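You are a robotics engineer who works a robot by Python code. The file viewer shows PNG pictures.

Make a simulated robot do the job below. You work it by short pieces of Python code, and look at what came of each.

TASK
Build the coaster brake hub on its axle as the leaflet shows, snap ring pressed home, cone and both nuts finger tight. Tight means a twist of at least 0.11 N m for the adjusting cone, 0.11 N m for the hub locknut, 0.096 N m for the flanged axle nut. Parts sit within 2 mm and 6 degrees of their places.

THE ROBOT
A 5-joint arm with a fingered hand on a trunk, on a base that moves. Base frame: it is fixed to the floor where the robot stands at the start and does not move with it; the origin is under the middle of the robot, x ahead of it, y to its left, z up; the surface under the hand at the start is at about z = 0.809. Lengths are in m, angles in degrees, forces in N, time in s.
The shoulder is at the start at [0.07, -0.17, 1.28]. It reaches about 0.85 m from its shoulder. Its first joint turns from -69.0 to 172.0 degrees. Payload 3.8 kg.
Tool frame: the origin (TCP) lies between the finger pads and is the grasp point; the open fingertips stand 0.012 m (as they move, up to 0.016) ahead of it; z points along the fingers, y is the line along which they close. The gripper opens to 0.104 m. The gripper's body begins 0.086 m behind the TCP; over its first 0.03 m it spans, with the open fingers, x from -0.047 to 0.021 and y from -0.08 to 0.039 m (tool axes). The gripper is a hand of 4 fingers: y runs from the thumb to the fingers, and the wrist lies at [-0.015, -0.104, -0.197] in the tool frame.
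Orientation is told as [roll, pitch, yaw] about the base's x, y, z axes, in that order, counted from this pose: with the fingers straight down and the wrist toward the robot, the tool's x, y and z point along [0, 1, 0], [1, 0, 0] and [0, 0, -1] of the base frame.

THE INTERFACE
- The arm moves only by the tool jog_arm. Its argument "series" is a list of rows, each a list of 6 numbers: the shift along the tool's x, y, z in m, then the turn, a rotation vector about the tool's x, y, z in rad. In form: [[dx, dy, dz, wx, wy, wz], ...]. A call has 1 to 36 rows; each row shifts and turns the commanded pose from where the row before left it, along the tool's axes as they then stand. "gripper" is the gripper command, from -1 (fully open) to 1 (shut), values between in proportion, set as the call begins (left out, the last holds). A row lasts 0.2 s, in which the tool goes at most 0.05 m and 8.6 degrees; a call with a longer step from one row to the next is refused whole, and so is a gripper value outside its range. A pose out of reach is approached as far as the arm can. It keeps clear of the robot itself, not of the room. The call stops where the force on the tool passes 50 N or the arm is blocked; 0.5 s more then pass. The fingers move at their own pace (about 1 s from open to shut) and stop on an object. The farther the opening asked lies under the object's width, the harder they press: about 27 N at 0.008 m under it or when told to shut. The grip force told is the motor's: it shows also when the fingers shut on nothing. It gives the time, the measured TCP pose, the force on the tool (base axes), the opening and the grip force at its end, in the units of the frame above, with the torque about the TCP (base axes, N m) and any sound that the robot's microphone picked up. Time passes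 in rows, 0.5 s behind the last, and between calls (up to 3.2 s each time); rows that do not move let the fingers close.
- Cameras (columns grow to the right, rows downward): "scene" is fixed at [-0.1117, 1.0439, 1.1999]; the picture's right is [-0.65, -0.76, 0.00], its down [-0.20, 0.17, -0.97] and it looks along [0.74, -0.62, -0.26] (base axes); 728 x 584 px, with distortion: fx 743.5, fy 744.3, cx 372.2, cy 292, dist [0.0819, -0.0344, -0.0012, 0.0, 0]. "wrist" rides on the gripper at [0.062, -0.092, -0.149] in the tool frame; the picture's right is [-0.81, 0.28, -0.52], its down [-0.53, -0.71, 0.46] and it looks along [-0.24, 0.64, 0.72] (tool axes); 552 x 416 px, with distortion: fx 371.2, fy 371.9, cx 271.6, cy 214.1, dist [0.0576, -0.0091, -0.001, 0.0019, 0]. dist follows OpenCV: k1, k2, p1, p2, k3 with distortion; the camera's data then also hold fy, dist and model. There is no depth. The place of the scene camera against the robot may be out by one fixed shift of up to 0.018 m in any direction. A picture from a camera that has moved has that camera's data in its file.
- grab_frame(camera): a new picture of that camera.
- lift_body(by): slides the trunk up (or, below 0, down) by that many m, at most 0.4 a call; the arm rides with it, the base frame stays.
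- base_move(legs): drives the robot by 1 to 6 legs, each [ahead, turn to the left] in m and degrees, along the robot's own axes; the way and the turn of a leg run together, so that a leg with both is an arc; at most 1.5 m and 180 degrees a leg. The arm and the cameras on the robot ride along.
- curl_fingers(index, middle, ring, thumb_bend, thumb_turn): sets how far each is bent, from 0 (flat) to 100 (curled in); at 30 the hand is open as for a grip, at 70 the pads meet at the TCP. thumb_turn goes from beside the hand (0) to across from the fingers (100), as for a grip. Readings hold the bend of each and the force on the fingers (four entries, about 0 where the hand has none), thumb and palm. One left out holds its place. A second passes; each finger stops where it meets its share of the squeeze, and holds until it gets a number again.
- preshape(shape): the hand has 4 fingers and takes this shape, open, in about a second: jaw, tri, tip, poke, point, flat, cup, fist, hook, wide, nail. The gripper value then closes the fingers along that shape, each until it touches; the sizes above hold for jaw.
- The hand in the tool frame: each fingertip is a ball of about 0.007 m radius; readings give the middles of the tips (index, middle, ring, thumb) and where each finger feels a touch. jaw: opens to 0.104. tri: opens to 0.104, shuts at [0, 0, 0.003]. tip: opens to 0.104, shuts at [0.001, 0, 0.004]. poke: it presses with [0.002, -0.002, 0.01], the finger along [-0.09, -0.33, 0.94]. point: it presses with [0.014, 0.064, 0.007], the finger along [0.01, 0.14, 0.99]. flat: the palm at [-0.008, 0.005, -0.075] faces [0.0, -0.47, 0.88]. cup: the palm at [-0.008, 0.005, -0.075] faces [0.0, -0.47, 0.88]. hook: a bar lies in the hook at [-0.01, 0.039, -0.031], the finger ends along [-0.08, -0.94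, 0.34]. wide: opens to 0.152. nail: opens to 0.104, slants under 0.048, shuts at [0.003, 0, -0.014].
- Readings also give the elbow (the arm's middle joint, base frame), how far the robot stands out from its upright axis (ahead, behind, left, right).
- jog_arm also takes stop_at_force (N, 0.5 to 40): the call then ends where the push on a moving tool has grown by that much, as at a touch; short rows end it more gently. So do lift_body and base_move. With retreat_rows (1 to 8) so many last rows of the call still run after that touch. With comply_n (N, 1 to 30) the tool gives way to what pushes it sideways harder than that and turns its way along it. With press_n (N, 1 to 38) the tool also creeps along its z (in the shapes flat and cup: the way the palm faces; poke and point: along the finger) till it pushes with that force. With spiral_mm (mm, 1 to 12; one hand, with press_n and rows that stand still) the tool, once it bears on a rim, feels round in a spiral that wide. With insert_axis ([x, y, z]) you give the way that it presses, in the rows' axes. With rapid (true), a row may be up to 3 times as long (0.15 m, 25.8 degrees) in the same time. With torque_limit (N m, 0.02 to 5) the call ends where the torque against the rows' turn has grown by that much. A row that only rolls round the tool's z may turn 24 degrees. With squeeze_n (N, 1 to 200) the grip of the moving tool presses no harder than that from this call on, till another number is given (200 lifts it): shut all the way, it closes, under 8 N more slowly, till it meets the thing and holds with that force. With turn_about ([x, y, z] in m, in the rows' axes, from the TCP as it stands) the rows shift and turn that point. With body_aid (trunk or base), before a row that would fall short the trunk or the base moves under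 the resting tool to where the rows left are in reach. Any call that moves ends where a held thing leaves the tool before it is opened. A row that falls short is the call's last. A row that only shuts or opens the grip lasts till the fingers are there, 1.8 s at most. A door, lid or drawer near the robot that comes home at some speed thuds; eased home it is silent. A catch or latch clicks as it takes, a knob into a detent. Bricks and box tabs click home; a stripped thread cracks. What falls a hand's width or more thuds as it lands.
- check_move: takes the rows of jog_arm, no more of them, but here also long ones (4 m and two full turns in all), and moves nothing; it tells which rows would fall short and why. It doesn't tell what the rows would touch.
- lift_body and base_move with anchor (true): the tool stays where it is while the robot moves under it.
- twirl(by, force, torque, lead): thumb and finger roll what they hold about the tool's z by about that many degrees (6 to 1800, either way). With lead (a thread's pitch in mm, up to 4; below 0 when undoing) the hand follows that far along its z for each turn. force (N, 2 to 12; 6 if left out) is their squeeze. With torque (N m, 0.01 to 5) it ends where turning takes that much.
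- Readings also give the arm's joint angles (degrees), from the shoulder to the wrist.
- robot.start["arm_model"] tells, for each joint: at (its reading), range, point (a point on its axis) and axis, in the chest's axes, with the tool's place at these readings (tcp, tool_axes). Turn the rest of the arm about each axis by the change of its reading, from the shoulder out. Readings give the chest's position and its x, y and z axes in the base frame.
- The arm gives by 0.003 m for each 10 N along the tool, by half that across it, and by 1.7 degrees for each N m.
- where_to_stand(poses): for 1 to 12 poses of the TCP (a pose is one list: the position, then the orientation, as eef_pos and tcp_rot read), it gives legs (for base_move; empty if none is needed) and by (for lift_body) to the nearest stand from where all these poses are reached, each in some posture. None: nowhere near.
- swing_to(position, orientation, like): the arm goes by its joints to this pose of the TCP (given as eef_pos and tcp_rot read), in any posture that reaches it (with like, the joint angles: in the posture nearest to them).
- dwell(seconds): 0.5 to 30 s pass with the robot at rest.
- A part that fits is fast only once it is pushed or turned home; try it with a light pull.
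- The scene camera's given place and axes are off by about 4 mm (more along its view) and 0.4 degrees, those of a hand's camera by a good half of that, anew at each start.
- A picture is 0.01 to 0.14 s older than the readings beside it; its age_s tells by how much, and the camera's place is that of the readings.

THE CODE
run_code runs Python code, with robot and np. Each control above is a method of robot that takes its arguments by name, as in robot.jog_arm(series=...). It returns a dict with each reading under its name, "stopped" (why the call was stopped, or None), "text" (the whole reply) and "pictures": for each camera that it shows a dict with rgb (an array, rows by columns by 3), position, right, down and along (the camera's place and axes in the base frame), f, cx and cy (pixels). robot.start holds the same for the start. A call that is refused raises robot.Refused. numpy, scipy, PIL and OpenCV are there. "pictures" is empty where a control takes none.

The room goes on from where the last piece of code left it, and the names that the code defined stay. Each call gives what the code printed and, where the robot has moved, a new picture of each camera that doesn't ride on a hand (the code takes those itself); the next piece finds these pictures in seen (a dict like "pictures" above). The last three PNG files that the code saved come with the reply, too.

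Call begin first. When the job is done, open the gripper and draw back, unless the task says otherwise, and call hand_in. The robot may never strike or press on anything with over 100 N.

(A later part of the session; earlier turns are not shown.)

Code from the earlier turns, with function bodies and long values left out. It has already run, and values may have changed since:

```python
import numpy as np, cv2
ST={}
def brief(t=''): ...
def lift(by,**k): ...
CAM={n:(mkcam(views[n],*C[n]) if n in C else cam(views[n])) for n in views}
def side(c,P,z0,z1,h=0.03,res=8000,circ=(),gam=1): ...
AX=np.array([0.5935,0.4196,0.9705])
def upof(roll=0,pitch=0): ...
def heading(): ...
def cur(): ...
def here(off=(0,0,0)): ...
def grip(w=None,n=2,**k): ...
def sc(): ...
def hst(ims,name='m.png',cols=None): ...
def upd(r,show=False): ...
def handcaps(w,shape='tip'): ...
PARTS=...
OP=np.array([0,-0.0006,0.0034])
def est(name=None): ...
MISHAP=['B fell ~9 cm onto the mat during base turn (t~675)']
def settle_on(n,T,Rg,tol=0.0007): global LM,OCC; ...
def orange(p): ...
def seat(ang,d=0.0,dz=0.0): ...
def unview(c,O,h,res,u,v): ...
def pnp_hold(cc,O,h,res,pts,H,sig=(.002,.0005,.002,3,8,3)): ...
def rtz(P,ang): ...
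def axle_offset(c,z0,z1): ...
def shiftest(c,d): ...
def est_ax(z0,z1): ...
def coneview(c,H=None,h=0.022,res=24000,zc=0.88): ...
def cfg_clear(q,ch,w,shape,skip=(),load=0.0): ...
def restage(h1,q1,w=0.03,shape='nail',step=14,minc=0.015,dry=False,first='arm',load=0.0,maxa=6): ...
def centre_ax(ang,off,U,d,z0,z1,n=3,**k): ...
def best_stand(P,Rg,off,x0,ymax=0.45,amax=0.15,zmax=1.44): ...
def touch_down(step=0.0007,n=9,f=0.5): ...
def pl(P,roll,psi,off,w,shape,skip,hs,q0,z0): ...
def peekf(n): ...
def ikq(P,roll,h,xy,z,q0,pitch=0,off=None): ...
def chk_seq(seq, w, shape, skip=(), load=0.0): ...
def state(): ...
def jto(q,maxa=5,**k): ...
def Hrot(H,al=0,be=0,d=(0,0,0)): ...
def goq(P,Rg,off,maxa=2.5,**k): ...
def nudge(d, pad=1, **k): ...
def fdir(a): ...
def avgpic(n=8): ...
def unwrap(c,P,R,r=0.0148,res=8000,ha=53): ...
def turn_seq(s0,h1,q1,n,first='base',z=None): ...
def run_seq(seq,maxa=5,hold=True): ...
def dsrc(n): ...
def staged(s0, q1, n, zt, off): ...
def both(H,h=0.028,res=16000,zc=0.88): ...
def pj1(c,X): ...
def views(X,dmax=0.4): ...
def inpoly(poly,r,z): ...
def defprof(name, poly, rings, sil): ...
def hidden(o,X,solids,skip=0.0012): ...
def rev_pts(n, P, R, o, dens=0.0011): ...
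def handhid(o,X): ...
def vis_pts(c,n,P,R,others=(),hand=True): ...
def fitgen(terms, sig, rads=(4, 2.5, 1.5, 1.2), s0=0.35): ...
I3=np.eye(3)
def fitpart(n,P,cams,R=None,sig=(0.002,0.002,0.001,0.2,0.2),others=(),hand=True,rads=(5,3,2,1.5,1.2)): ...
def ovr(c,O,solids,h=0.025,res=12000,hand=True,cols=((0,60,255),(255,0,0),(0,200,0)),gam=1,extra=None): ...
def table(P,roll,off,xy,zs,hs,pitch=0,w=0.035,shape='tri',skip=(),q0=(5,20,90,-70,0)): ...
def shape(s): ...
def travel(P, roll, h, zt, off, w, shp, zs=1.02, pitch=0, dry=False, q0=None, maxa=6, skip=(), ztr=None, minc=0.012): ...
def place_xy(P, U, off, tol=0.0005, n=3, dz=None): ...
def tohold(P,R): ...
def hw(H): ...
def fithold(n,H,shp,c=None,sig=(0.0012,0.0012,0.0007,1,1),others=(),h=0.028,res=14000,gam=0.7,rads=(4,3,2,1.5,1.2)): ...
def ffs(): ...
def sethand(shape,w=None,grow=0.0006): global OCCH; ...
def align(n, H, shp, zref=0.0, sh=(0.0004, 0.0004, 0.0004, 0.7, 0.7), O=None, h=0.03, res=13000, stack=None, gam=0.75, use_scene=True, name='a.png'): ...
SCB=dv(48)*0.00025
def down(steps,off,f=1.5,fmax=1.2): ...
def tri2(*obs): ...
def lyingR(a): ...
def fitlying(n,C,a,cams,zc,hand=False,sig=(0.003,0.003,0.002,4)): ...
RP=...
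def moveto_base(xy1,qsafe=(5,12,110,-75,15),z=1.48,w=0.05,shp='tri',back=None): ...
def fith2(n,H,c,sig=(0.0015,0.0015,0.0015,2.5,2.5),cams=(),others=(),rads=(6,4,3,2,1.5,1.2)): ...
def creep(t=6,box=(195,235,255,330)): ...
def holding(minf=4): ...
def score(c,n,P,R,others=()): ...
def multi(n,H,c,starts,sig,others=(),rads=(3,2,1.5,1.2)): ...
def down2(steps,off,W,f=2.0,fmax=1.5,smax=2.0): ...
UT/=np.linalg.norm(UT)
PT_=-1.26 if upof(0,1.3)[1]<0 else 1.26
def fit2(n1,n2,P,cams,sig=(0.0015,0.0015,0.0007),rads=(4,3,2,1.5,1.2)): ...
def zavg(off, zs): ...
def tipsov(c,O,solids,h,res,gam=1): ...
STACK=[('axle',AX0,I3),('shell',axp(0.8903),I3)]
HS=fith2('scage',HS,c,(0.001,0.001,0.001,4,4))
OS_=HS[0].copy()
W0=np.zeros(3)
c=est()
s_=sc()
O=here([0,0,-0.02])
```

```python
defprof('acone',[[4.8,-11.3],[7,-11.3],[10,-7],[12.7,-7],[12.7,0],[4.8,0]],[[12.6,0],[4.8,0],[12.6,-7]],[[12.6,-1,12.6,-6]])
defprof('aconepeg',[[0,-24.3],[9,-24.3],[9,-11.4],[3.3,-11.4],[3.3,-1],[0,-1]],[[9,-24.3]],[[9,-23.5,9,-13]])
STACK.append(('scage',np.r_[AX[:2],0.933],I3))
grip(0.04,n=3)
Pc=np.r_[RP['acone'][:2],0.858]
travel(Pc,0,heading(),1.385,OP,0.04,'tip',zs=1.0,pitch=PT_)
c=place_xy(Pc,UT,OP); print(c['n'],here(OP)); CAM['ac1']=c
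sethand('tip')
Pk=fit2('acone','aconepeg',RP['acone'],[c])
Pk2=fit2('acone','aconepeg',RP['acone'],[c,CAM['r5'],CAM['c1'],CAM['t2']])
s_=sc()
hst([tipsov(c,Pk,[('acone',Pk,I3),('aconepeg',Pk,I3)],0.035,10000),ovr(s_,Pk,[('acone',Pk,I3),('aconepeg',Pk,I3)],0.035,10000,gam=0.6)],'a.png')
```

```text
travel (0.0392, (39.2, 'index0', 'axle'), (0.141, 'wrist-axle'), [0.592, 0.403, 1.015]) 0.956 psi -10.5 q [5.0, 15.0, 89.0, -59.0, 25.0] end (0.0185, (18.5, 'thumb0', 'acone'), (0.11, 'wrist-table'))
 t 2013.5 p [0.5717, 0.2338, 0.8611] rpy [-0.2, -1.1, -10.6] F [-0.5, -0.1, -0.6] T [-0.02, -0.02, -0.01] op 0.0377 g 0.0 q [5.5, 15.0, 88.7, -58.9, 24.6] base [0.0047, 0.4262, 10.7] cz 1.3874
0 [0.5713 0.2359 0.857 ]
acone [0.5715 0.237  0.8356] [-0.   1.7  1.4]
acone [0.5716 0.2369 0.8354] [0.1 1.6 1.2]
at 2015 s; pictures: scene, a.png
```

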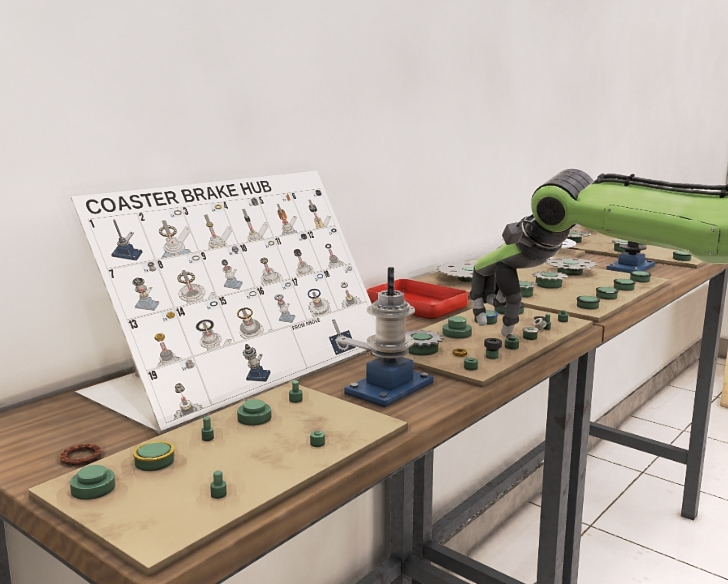

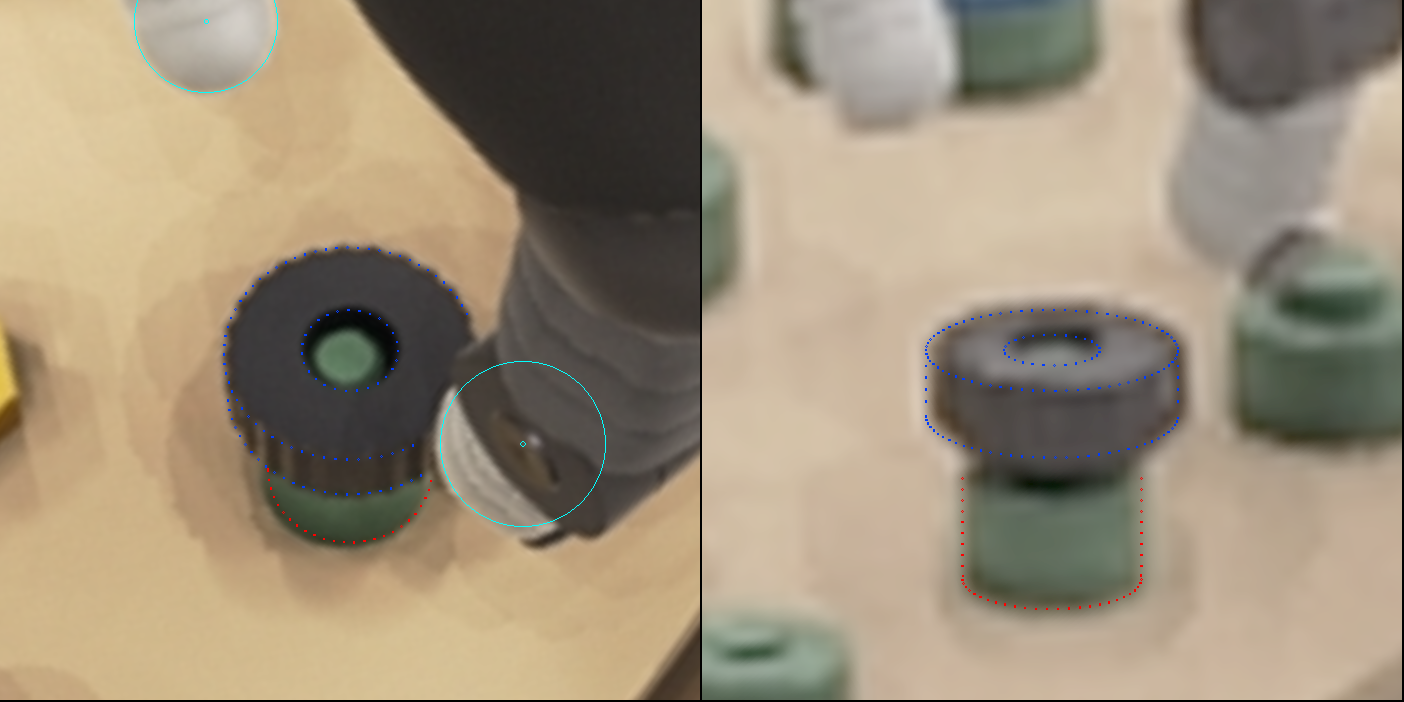

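```python
defprof('acone',[[4.8,-12.5],[6.5,-12.5],[9,-7],[12.7,-7],[12.7,0],[4.8,0]],[[12.6,0],[4.8,0],[12.6,-7]],[[12.6,-1,12.6,-6]])
defprof('aconepeg',[[0,-24.8],[9,-24.8],[9,-12.6],[3.3,-12.6],[3.3,-1],[0,-1]],[[9,-24.8]],[[9,-24,9,-14]])
Pk=fit2('acone','aconepeg',Pk2,[c,CAM['r5'],CAM['c1'],CAM['t2']])
Pk=np.array([0.5713,0.2368,0.8348])
c=place_xy(np.r_[Pk[:2],0.857],UT,OP)
m=zavg(OP,[0.008,0.005,0.004,0.003])
def relfit(n1,n2,P,off,shp,sig=(0.002,0.002,0.002)):
    c=est(); sethand(shp)
    Q=fit2(n1,n2,P,[c],sig=sig) if n2 else fitpart(n1,P,[c],sig=tuple(sig)+(0.01,0.01))[0]
    t,Rt=cur(); d=Rt.T@(Q-here(off)); print('part in tool frame rel off (mm)',np.round(d*1e3,2),'world',np.round((Q-here(off))*1e3,2))
    return c,Q,d
c,Q,d=relfit('acone','aconepeg',Pk,OP,'tip')
hst([tipsov(c,Q,[('acone',Q,I3),('aconepeg',Q,I3)],0.035,10000)],'a.png')
```

```text
acone [0.5714 0.2371 0.8358] [-0.2  0.2  0.4]
avg [0.5715 0.2353 0.838 ] [0.5 0.6 0.5]
acone [0.5704 0.2367 0.8383] [-0.9 -0.1  3.5]
part in tool frame rel off (mm) [ 1.59 -1.49  0.25] world [-1.17  1.83 -0.28]
at 2019 s; pictures: scene, a.png
```

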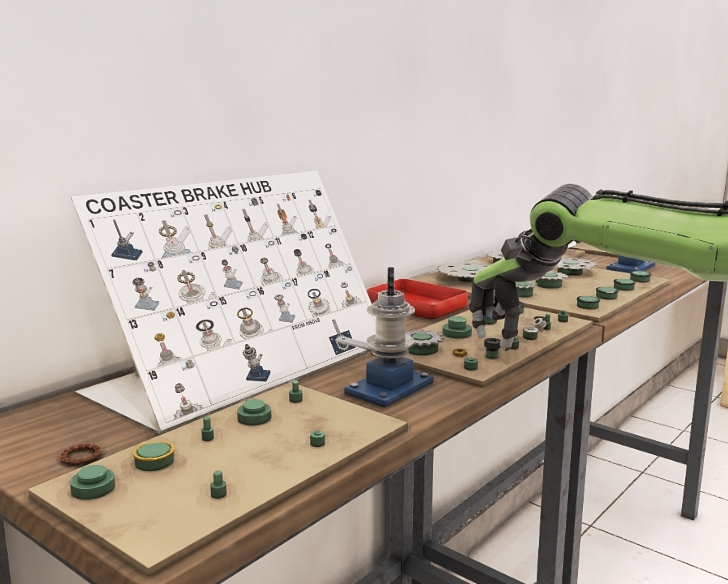

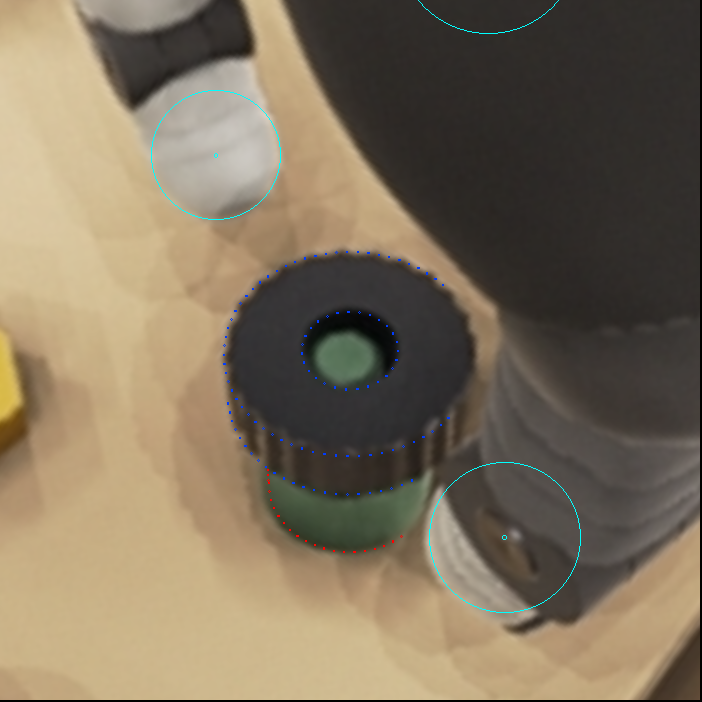

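```python
P0=np.r_[Pk[:2],here(OP)[2]-(m[2]-0.8350)]
c,Q,d=relfit('acone','aconepeg',P0,OP,'tip',sig=(0.003,0.003,0.0001))
s_=sc()
t,Rt=cur(); print(np.round(t+np.array(ST['fingertips'])@Rt.T,4))
hst([tipsov(c,Q,[('acone',Q,I3),('aconepeg',Q,I3)],0.035,10000),tipsov(s_,Q,[('acone',Q,I3),('aconepeg',Q,I3)],0.035,10000)],'a.png')
```

```text
acone [0.5719 0.2355 0.8356] [ 0.6 -1.3  0. ]
part in tool frame rel off (mm) [0.69 0.12 2.95] world [ 0.31  0.65 -2.95]
[[0.5995 0.2301 0.8383]
 [0.5646 0.2274 0.8896]
 [0.5598 0.2117 0.8973]
 [0.5446 0.2406 0.8387]]
at 2019 s; pictures: a.png
```

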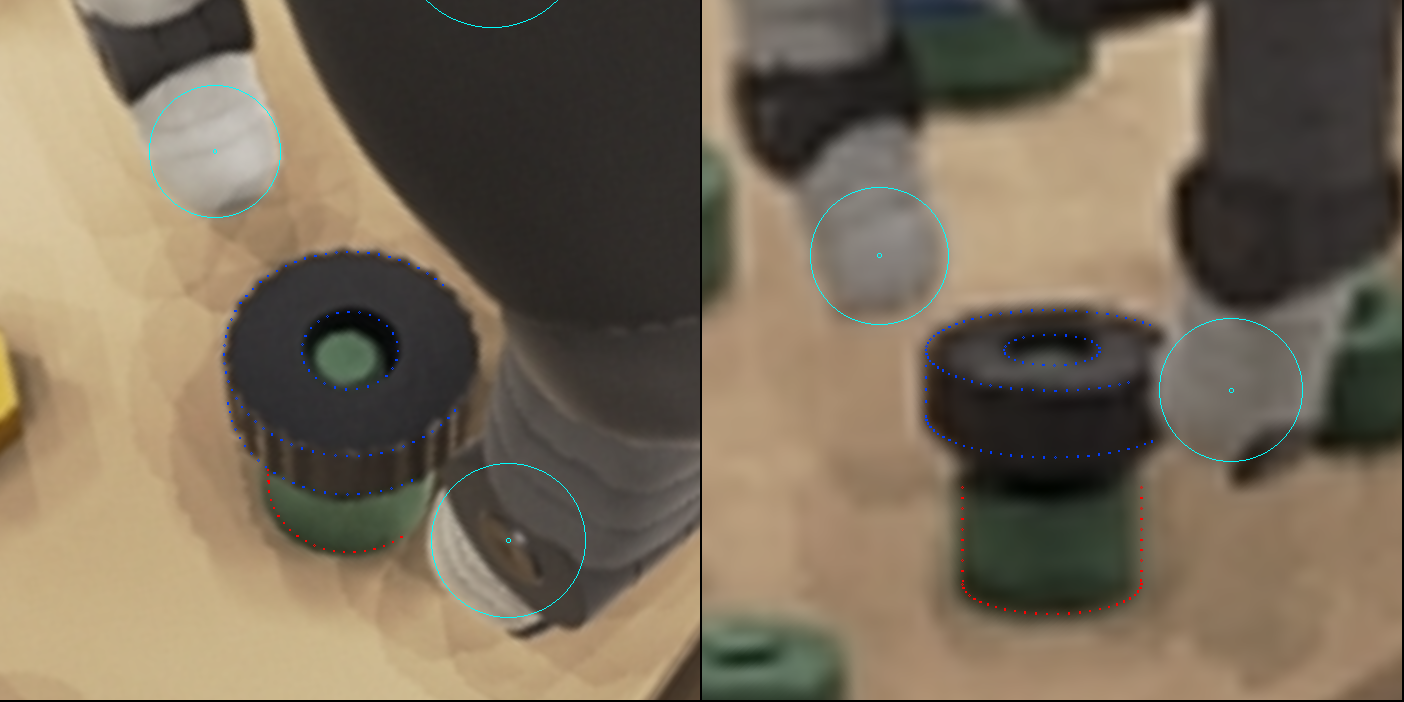

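```python
defprof('acone',[[4.8,-12.5],[6.5,-12.5],[9,-7],[12.9,-7],[12.9,0],[4.8,0]],[[12.85,0],[4.8,0],[12.85,-7]],[[12.85,-1,12.85,-6]])
nudge(cur()[1]@np.array([0.0007,0,0]))
m=zavg(OP,[0.003,0.002,0.0012])
grip(0.032,n=3)
c=est()
P0=np.r_[Pk[:2],here(OP)[2]-(m[2]-0.8350)]
c,Q,d=relfit('acone','aconepeg',P0,OP,'tip',sig=(0.003,0.003,0.0002))
s_=sc()
t,Rt=cur(); print(np.round(t+np.array(ST['fingertips'])@Rt.T,4))
hst([tipsov(c,Q,[('acone',Q,I3),('aconepeg',Q,I3)],0.035,10000),tipsov(s_,Q,[('acone',Q,I3),('aconepeg',Q,I3)],0.035,10000)],'a.png')
```

```text
avg [0.5717 0.2365 0.8307] [0.5 0.4 0.4]
acone [0.5711 0.236  0.8355] [-0.2 -0.8  0.1]
part in tool frame rel off (mm) [-0.58  0.37 -4.38] world [ 0.16 -0.6   4.39]
[[0.5943 0.232  0.8315]
 [0.564  0.2293 0.8823]
 [0.5593 0.2136 0.8899]
 [0.548  0.2408 0.8323]]
at 2023 s; pictures: scene, a.png
```

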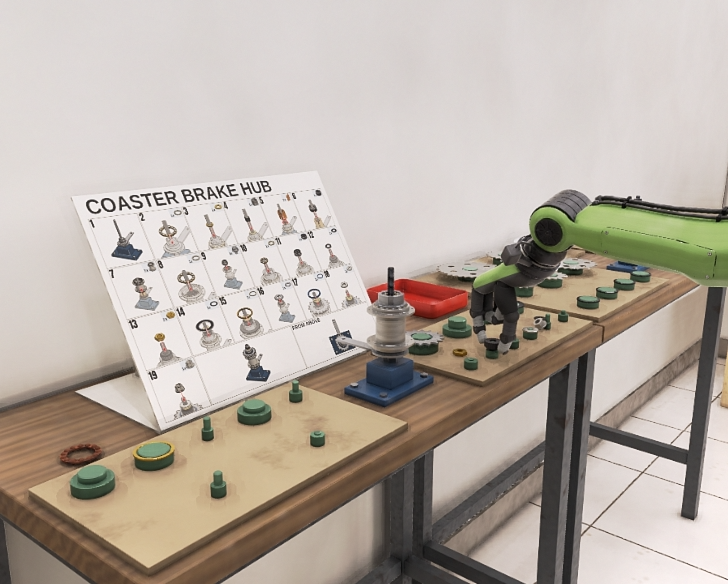

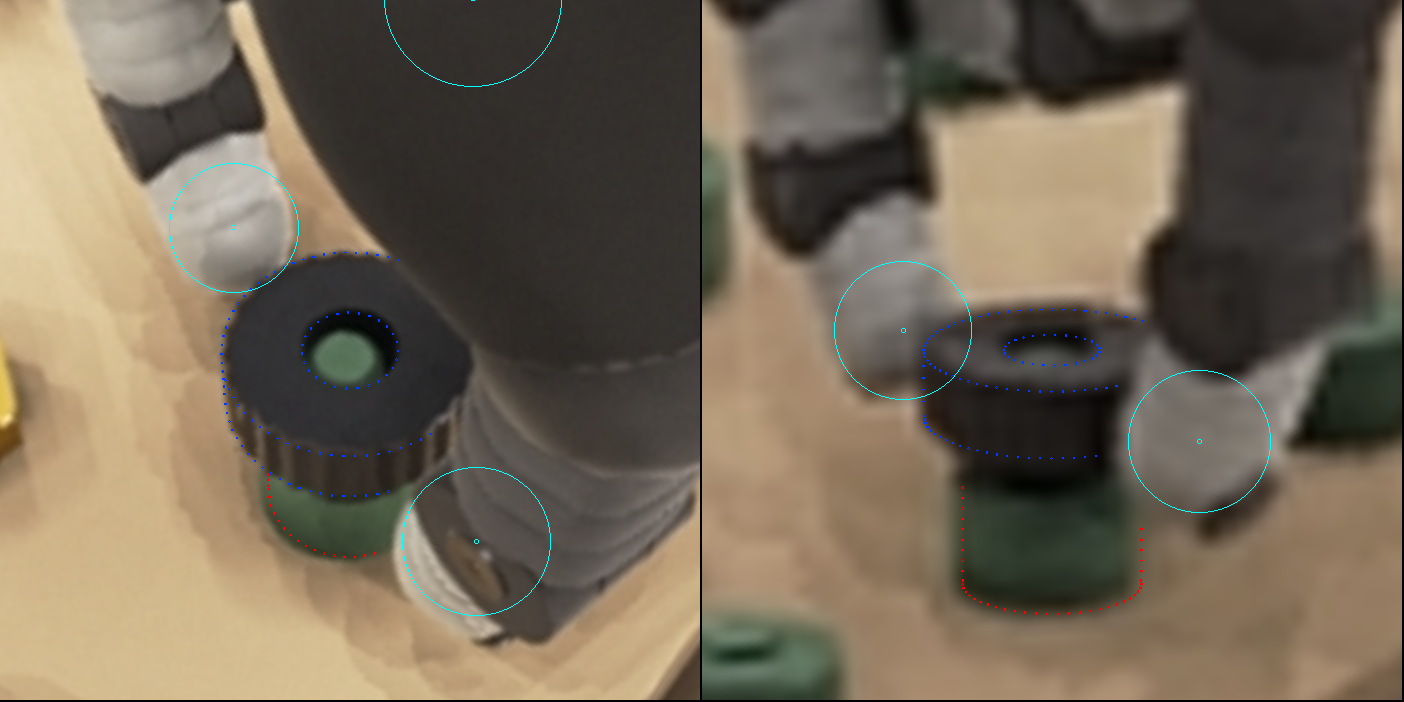

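```python
nudge(cur()[1]@np.array([-0.0003,0,-0.0004]))
grip(None,n=8,squeeze_n=5); brief(); print(ST['stopped'],ST['finger forces'],ST['fingertips'])
c,Q,d=relfit('acone',None,Q,OP,'tip',sig=(0.002,0.002,0.0007))
HK=tohold(Q,I3)
if ST['opening']>0.018 and not ST['stopped']:
    for dz in (0.004,0.005,0.005,0.02):
        lift(dz,stop_at_force=3); print(ST['stopped'],ST['finger forces'],ST['opening'],ST['ft_force'])
c=est(); sethand('tip')
HK=fith2('acone',HK,c,(0.001,0.001,0.001,4,4))
P_,R_=hw(HK)
s_=sc()
hst([tipsov(c,P_,[('acone',P_,R_)],0.035,10000),ovr(s_,P_,[('acone',P_,R_)],0.035,10000,gam=0.6)],'a.png')
```

```text
t 2025.7 p [0.5717, 0.2379, 0.834] rpy [-0.2, -1.4, -10.0] F [0.3, 0.8, 0.2] T [0.05, 0.0, 0.01] op 0.0196 g 5.0 q [5.5, 14.7, 88.5, -58.3, 23.9] base [0.0047, 0.4262, 10.7] cz 1.3618
None [5.3, 0.1, 0.0, 0.0, 5.3, 0.0] [[0.0004, 0.016, 0.0045], [-0.0076, -0.003, -0.0574], [-0.0255, -0.0048, -0.0645], [0.0001, -0.0194, 0.0024]]
acone [0.5709 0.2357 0.8354] d [-0.2 -0.3 -0.1] sd [0.35 0.28 0.56] tilt [0. 0.]
part in tool frame rel off (mm) [-0.84 -0.1  -4.59] world [-0.35 -0.78  4.59]
None [5.3, 0.0, 0.0, 0.0, 5.3, 0.0] 0.0196 [-0.7, -0.6, 0.1]
None [5.3, 0.1, 0.0, 0.0, 5.2, 0.0] 0.0196 [-0.3, -0.2, -1.0]
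None [5.3, 0.0, 0.0, 0.0, 5.3, 0.1] 0.0196 [0.1, 0.4, -0.7]
None [5.4, 0.0, 0.1, 0.0, 5.3, 0.0] 0.0196 [-0.3, 0.4, 0.1]
hold [-0.6 -0.9 -1.6] axis [ 0.007  0.064 -0.998] sd [0.25 0.44 0.7 ] [0.98 1.09]
at 2030 s; pictures: scene, a.png
```

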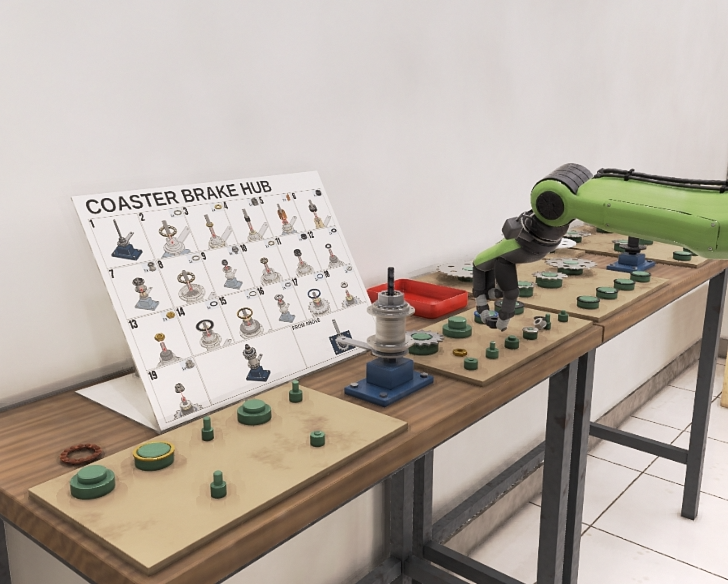

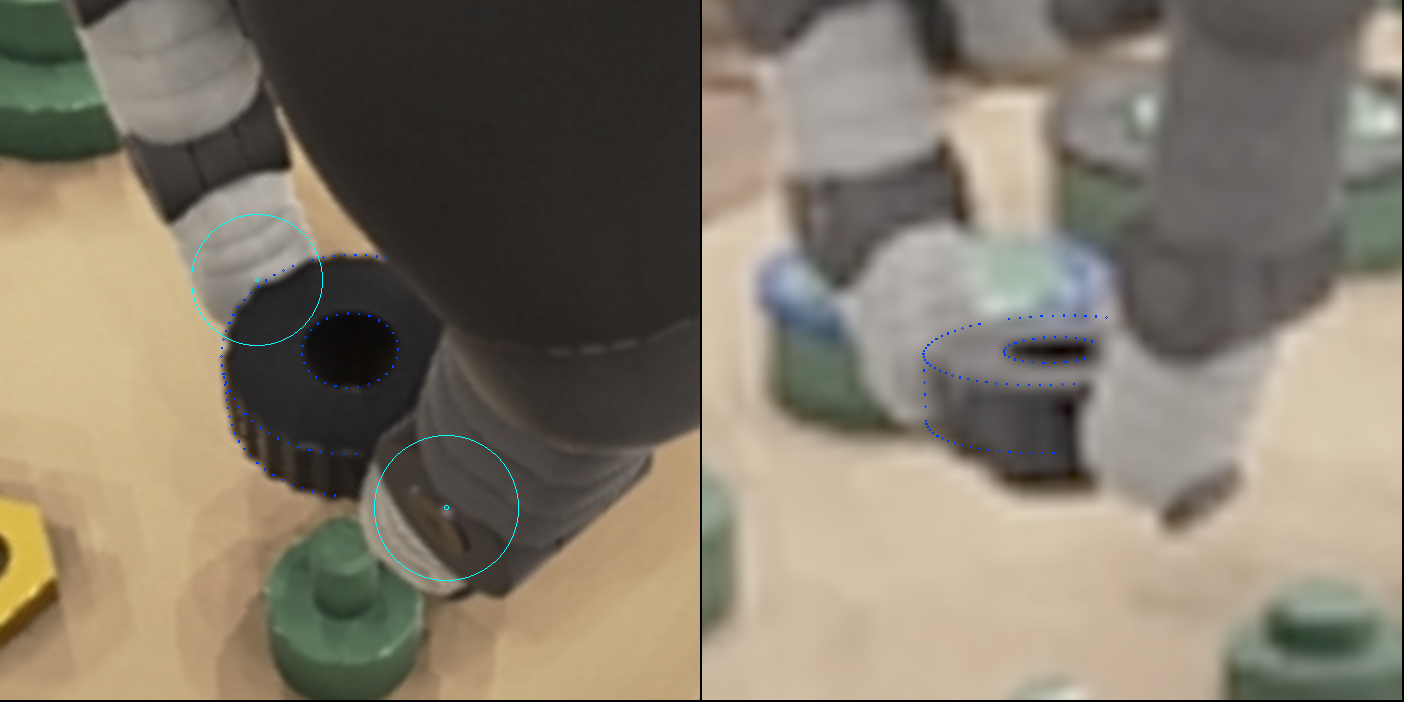

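```python
PARTS['acone']=(0.5713,0.2365,0.009,0.834)
OKb=HK[0]+HK[1][:,2]*(-0.0125)
print(OKb, upof(0.4,-3.5), upof(-0.4,-3.5))
UK=upof(0,-3.5)
Pa=np.r_[AX[:2],0.982]
travel(Pa,0,heading(),1.45,OKb,0.022,'tip',zs=1.0,pitch=-3.5)
c=place_xy(Pa,UK,OKb); print(c['n'],here(OKb))
e=align('acone',HK,'tip',-0.0125,h=0.035,res=10000)
print(ST['finger forces'])
```

```text
[-0.0006 -0.0017  0.0109] [ 0.007   0.061  -0.9981] [-0.007   0.061  -0.9981]
travel (0.0303, (30.3, 'thumb0', 'axle'), (0.132, 'wrist-axle'), [0.594, 0.421, 1.011]) 1.002 psi 17.0 q [15.0, -5.0, 92.0, -66.0, -7.0] end (0.014, (14.0, 'thumb0', 'axle'), (0.115, 'wrist-axle'))
 t 2036.9 p [0.5931, 0.4196, 0.9916] rpy [-0.1, -3.7, 16.8] F [-0.2, 0.1, -0.2] T [0.0, 0.0, 0.02] op 0.0196 g 4.8 q [14.5, -4.5, 91.9, -65.9, -6.7] base [0.0047, 0.4262, 10.7] cz 1.4504
65 [0.5931 0.4197 0.9808]
n 65 off [-0.21 -0.  ] z 0.9807 dhold [-0.1 -0.1  0.1] cam [ 0.3 -0.  -0.2] axis [-0.4  0.1]
[5.2, 0.0, 0.0, 0.0, 5.4, 0.0]
at 2039 s; pictures: scene, a.png
```

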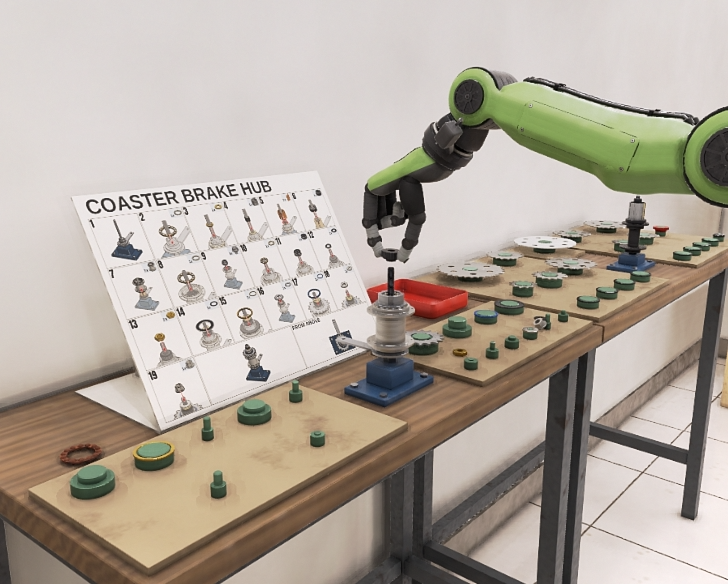

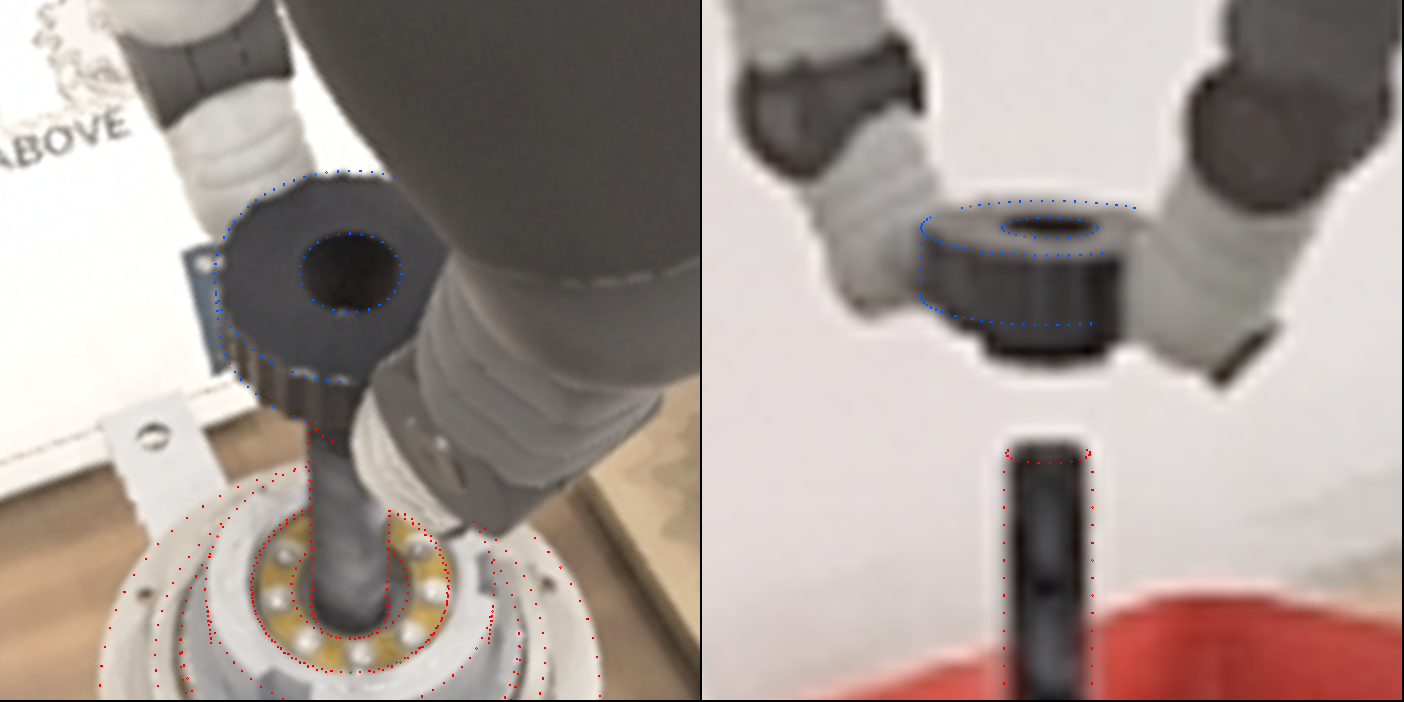

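```python
WK=np.array([0,0,-0.25])
down2([0.006,0.002,0.002,0.0015,0.0015,0.002,0.002,0.003],OKb,WK,f=2.0,fmax=1.3)
e=align('acone',HK,'tip',-0.0125,h=0.035,res=10000)
print(ST['finger forces'])
```

```text
[0.5936 0.4197 0.9745] [ 0.12 -0.18 -0.2 ] [5.2, 0.1, 0.0, 0.0, 5.3, 0.0] 
[0.5926 0.4186 0.9739] [-0.26 -0.12 -0.23] [5.2, 0.1, 0.0, 0.0, 5.3, 0.1] 
[0.5935 0.4197 0.9714] [-0.1  -0.04 -0.03] [5.2, 0.0, 0.1, 0.0, 5.3, 0.1] 
[0.593  0.4195 0.9716] [-0.1   0.32 -0.08] [5.1, 0.0, 0.0, 0.1, 5.4, 0.0] 
[0.593  0.4199 0.969 ] [ 0.08 -0.09 -0.61] [5.1, 0.0, 0.1, 0.1, 5.2, 0.0] 
[0.5936 0.4202 0.9663] [-0.29  0.32  0.31] [5.2, 0.0, 0.1, 0.0, 5.1, 0.0] 
[0.5932 0.4179 0.9633] [ 0.06 -0.18 -0.11] [5.3, 0.0, 0.0, 0.0, 5.2, 0.0] 
[0.5926 0.4191 0.9612] [-0.27  0.26  0.21] [5.4, 0.1, 0.0, 0.0, 5.1, 0.1] 
n 60 off [ 0.  -0.5] z 0.9606 dhold [-0.1  0.   0. ] cam [ 0.2 -0.1 -0.3] axis [0.1 0.1]
[5.4, 0.1, 0.0, 0.0, 5.1, 0.1]
at 2050 s; pictures: scene, a.png
```

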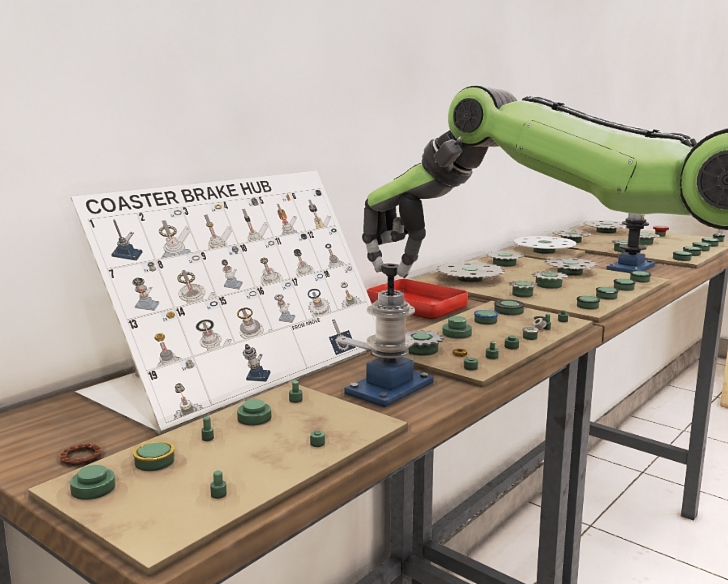

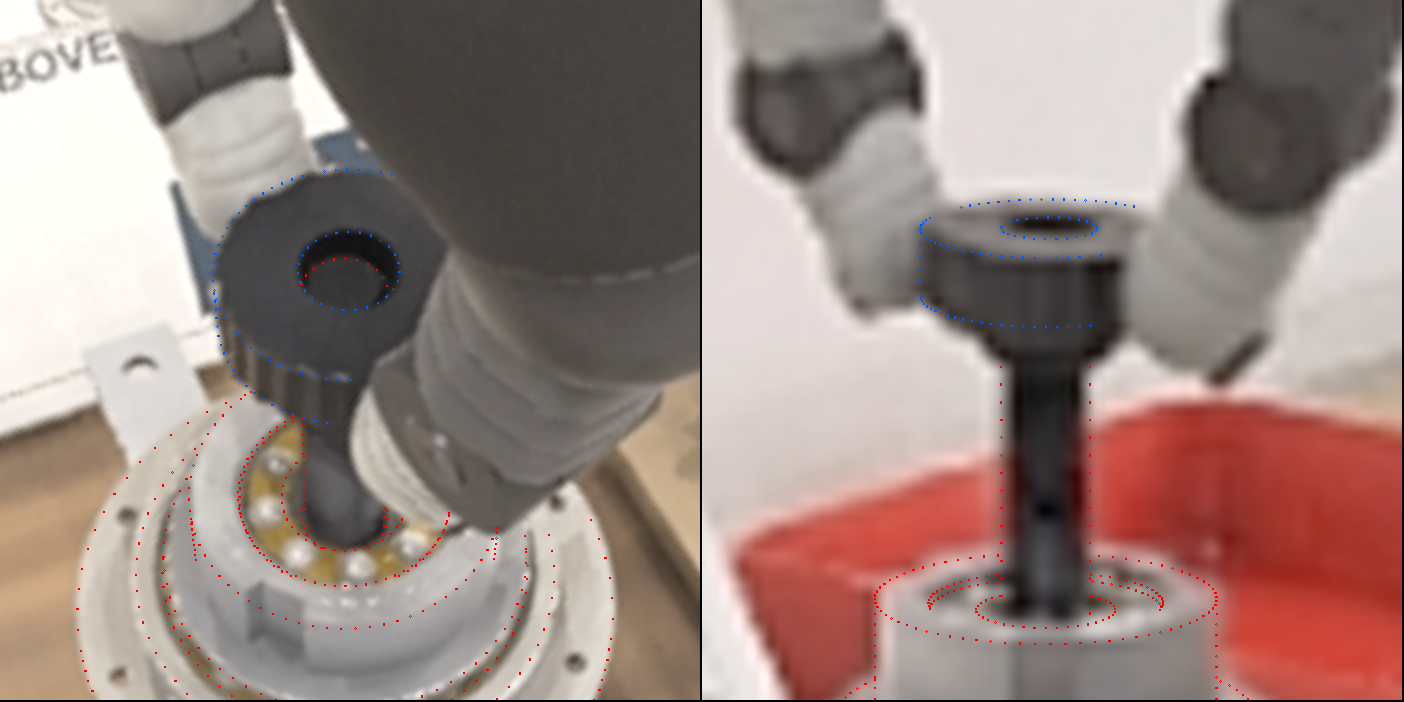

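```python
down2([0.004,0.004,0.004,0.003,0.003,0.002,0.002,0.002,0.002],OKb,WK,f=2.0,fmax=1.3)
e=align('acone',HK,'tip',-0.0125,h=0.035,res=10000)
print(ST['finger forces'],ST['text'])
```

```text
[0.5918 0.4204 0.9575] [-0.16  0.37 -0.36] [5.1, 0.1, 0.0, 0.1, 5.2, 0.1] 
[0.5933 0.4195 0.9528] [ 0.24  0.16 -0.24] [5.3, 0.1, 0.0, 0.0, 5.1, 0.0] 
[0.5938 0.4198 0.9495] [ 0.02 -0.36 -0.14] [5.1, 0.0, 0.1, 0.0, 5.3, 0.0] 
[0.5943 0.4202 0.9449] [ 0.24 -0.08 -0.34] [5.1, 0.0, 0.1, 0.1, 5.3, 0.0] 
[0.5925 0.4197 0.9432] [-0.02  0.22 -0.11] [5.3, 0.1, 0.1, 0.1, 5.2, 0.0] 
[0.5929 0.4193 0.9414] [-0.11  0.42  0.09] [5.2, 0.0, 0.0, 0.0, 5.4, 0.0] 
[0.5932 0.4206 0.9392] [-0.03  0.21 -0.27] [5.2, 0.0, 0.0, 0.0, 5.3, 0.0] 
[0.5926 0.4198 0.9369] [0.03 0.54 0.35] [5.3, 0.1, 0.0, 0.0, 5.2, 0.0] 
STOPPED: the force on the tool changed by as much as was asked; the commanded pose is now the measured one
[0.5925 0.4198 0.9366] [0.19 0.16 1.5 ] [5.7, 0.1, 0.1, 0.0, 5.4, 0.0] the force on the tool changed by as much as was asked; the commanded pose is now the measured one
n 48 off [ 0.09 -0.06] z 0.9371 dhold [0.2 0.3 0.2] cam [ 0.2 -0.   0. ] axis [0.2 0.2]
[5.7, 0.1, 0.1, 0.0, 5.4, 0.0] time: 2063.7
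eef_pos: [0.5933, 0.4207, 0.9475]
tcp_rot: [0.1, -3.6, 17.0]
ft_force: [-0.5, 1.0, 1.3]
mean force: [0.19, 0.16, 1.25]
ft_torque: [-0.04, 0.05, -0.01]
opening: 0.0196
grip_force: 4.7
shape: tip
bend: [62.0, 100.0, 100.0, 61.0, 100.0]
finger forces: [5.7, 0.1, 0.1, 0.0, 5.4, 0.0]
fingertips: [[0.0, 0.0169, 0.0047], [-0.0076, -0.003, -0.0574], [-0.0255, -0.0048, -0.0645], [0.0001, -0.0194, 0.0024]]
touch: [[-0.0006, 0.0116, 0.0038], -, -, [0.0002, -0.0129, 0.003]]
joint angles: [14.6, -4.6, 0.0, 91.9, 0.0, -66.1, -6.8]
elbow: [0.2113, 0.3186, 1.0856]
joints allow a turn about the tool's z of: [0.0, 0.0]
trunk travel left (down, up): [-0.858, 0.082]
robot x, y, heading: [0.0047, 0.4262, 10.7]
stands out: [0.618, 0.272, 0.309, 0.309]
chest position: [0.0051, 0.4239, 1.4061]
chest axes: [[0.9827, 0.1853, 0.0001], [-0.1853, 0.9827, 0.0], [0.0, 0.0, 1.0]]
stops so far: 1
at 2064 s; pictures: scene, a.png
```

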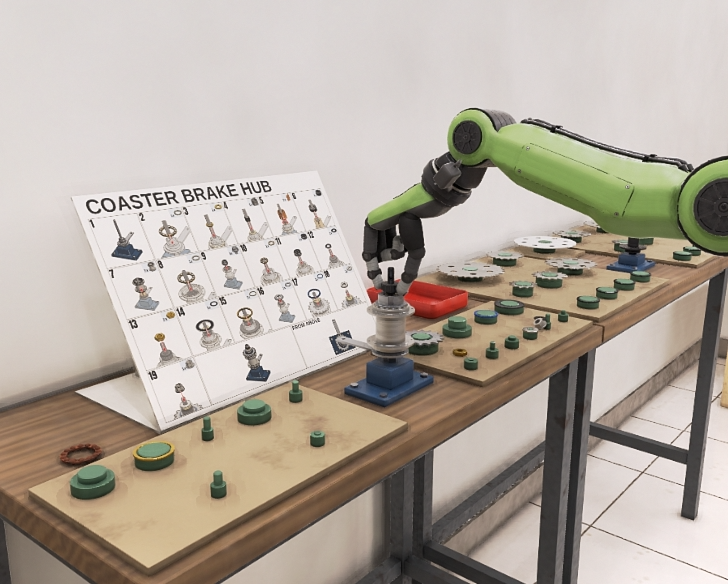

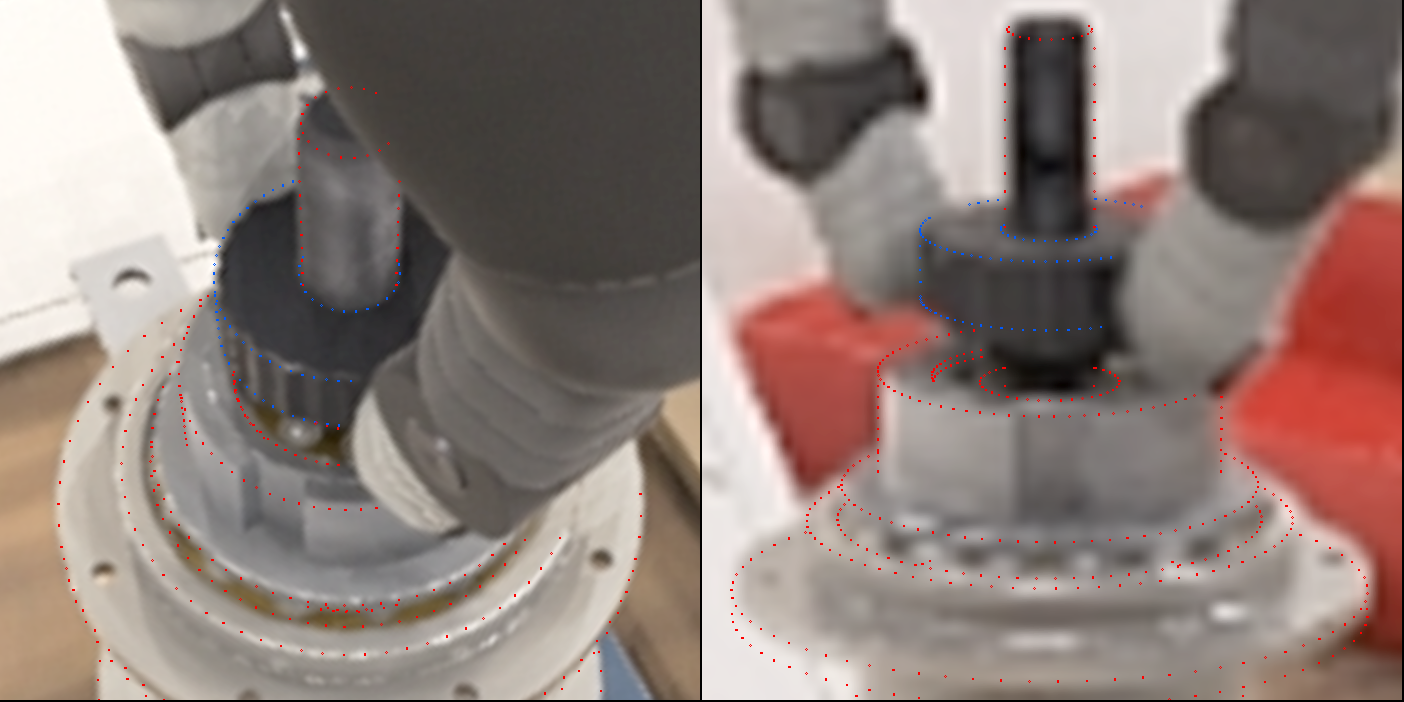

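```python
dsrc('jog'); dsrc('upd')
def twirl(by,**k):
    r=robot.twirl(by=by,**k); upd(r); print(r['text']); return r
def conez(z0,name='acone',shp='tip',h=0.03,res=12000,sig=(0.0003,0.0003,0.003,1.5,1.5),png='a.png'):
    c=est(); s_=sc(); sethand(shp)
    P,R=fitpart(name,np.r_[AX[:2],z0],[c],others=STACK,sig=sig)
    O=np.r_[AX[:2],P[2]-0.003]
    hst([ovr(c,O,[(name,P,R)]+STACK,h,res,gam=0.7),ovr(s_,O,[(name,P+SCB,R)]+[(a,b+SCB,d) for a,b,d in STACK],h,res,gam=0.7)],png)
    return P,R
r=twirl(360,force=6)
P,R=conez(0.948); print(here(OP))
```

```text
jog : upd robot jog_arm () series rows =>('r', 'r'); =>x; float x () ; =>x; ; =>x; =>r; k () () ret ; =>x; ; =>x; =>r;
upd : ST =>k; touch k ? sound k ? hear k ? mean k ? k ; =>k; =>k; ST k ; r items () =>('k', 'v'); k pictures bool(!=) ? k KNOWN ? touch k bool(==) ? mean k ? k startswith stopped () ? print NEW ('k', 'v') () ; v ST k ; r get stopped () ? print STOPPED: r stopped [] None 110 () ; show ? print r text [] () ; r ret ; =>k;
NEW fingers rolled 359.0
NEW strokes 10
time: 2084.2
eef_pos: [0.5936, 0.42, 0.9478]
tcp_rot: [0.1, -3.7, 17.0]
ft_force: [-0.7, 0.3, 0.2]
ft_torque: [0.02, 0.0, 0.02]
opening: 0.0284
grip_force: 0.1
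shape: tip
bend: [59.0, 94.0, 97.0, 61.0, 100.0]
finger forces: [0.1, 0.0, 0.0, 0.0, 0.1, 0.1]
fingertips: [[0.0057, 0.0212, 0.0042], [-0.0083, -0.0028, -0.0504], [-0.0255, -0.0056, -0.0583], [-0.0073, -0.0221, 0.0038]]
joint angles: [14.5, -4.6, 0.0, 91.9, 0.0, -66.0, -6.8]
elbow: [0.2102, 0.3167, 1.0866]
trunk travel left (down, up): [-0.858, 0.082]
robot x, y, heading: [0.0047, 0.4262, 10.7]
stands out: [0.623, 0.272, 0.309, 0.309]
chest position: [0.0052, 0.4238, 1.4061]
chest axes: [[0.9827, 0.1854, 0.0], [-0.1854, 0.9827, 0.0001], [0.0, -0.0001, 1.0]]
stops so far: 1
fingers rolled: 359.0
strokes: 10
acone [0.5935 0.4196 0.948 ] d [ 0. -0. -0.] sd [0.29 0.1  0.4 ] tilt [-0.2  0.6]
[0.5937 0.4201 0.9439]
at 2084 s; pictures: scene, a.png
```

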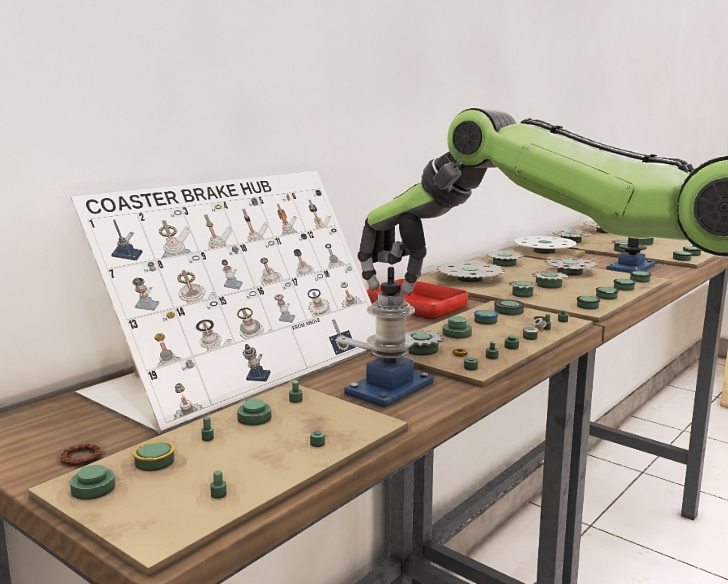

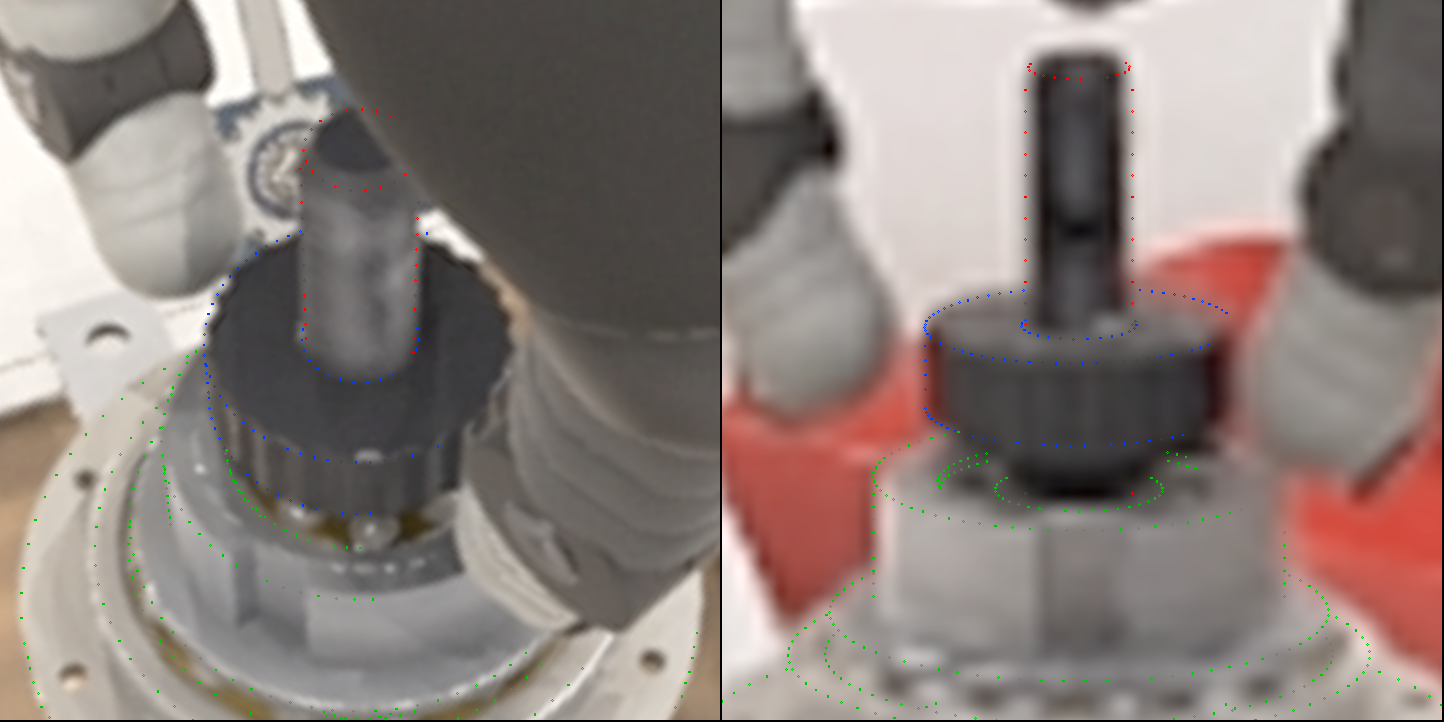

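```python
c0=est(); s0=sc()
r=robot.twirl(by=360,force=6); upd(r); print({k:r[k] for k in r if k in('fingers rolled','strokes','stopped','ft_force','ft_torque','opening')})
P,R=conez(0.947); print(here(OP))
c1=est(); s1=sc()
O=np.r_[AX[:2],0.945]
hst([side(s0,O,0.02,0.925,0.975,12000,gam=0.7),side(s1,O,0.02,0.925,0.975,12000,gam=0.7)],'b.png')
```

```text
NEW fingers rolled 360.0
NEW strokes 10
{'stopped': None, 'ft_force': [-0.2, -0.7, 0.2], 'ft_torque': [-0.02, -0.01, 0.03], 'opening': 0.0264, 'fingers rolled': 360.0, 'strokes': 10}
acone [0.5935 0.4195 0.9466] d [ 0.  -0.1 -0.4] sd [0.29 0.1  0.4 ] tilt [0.4 0.7]
[0.594  0.4203 0.9438]

Python died in this piece (out of memory, or a crash in a library). The names are as they were before it; the robot is as its last call left it.
at 2107 s; pictures: scene, a.png
```

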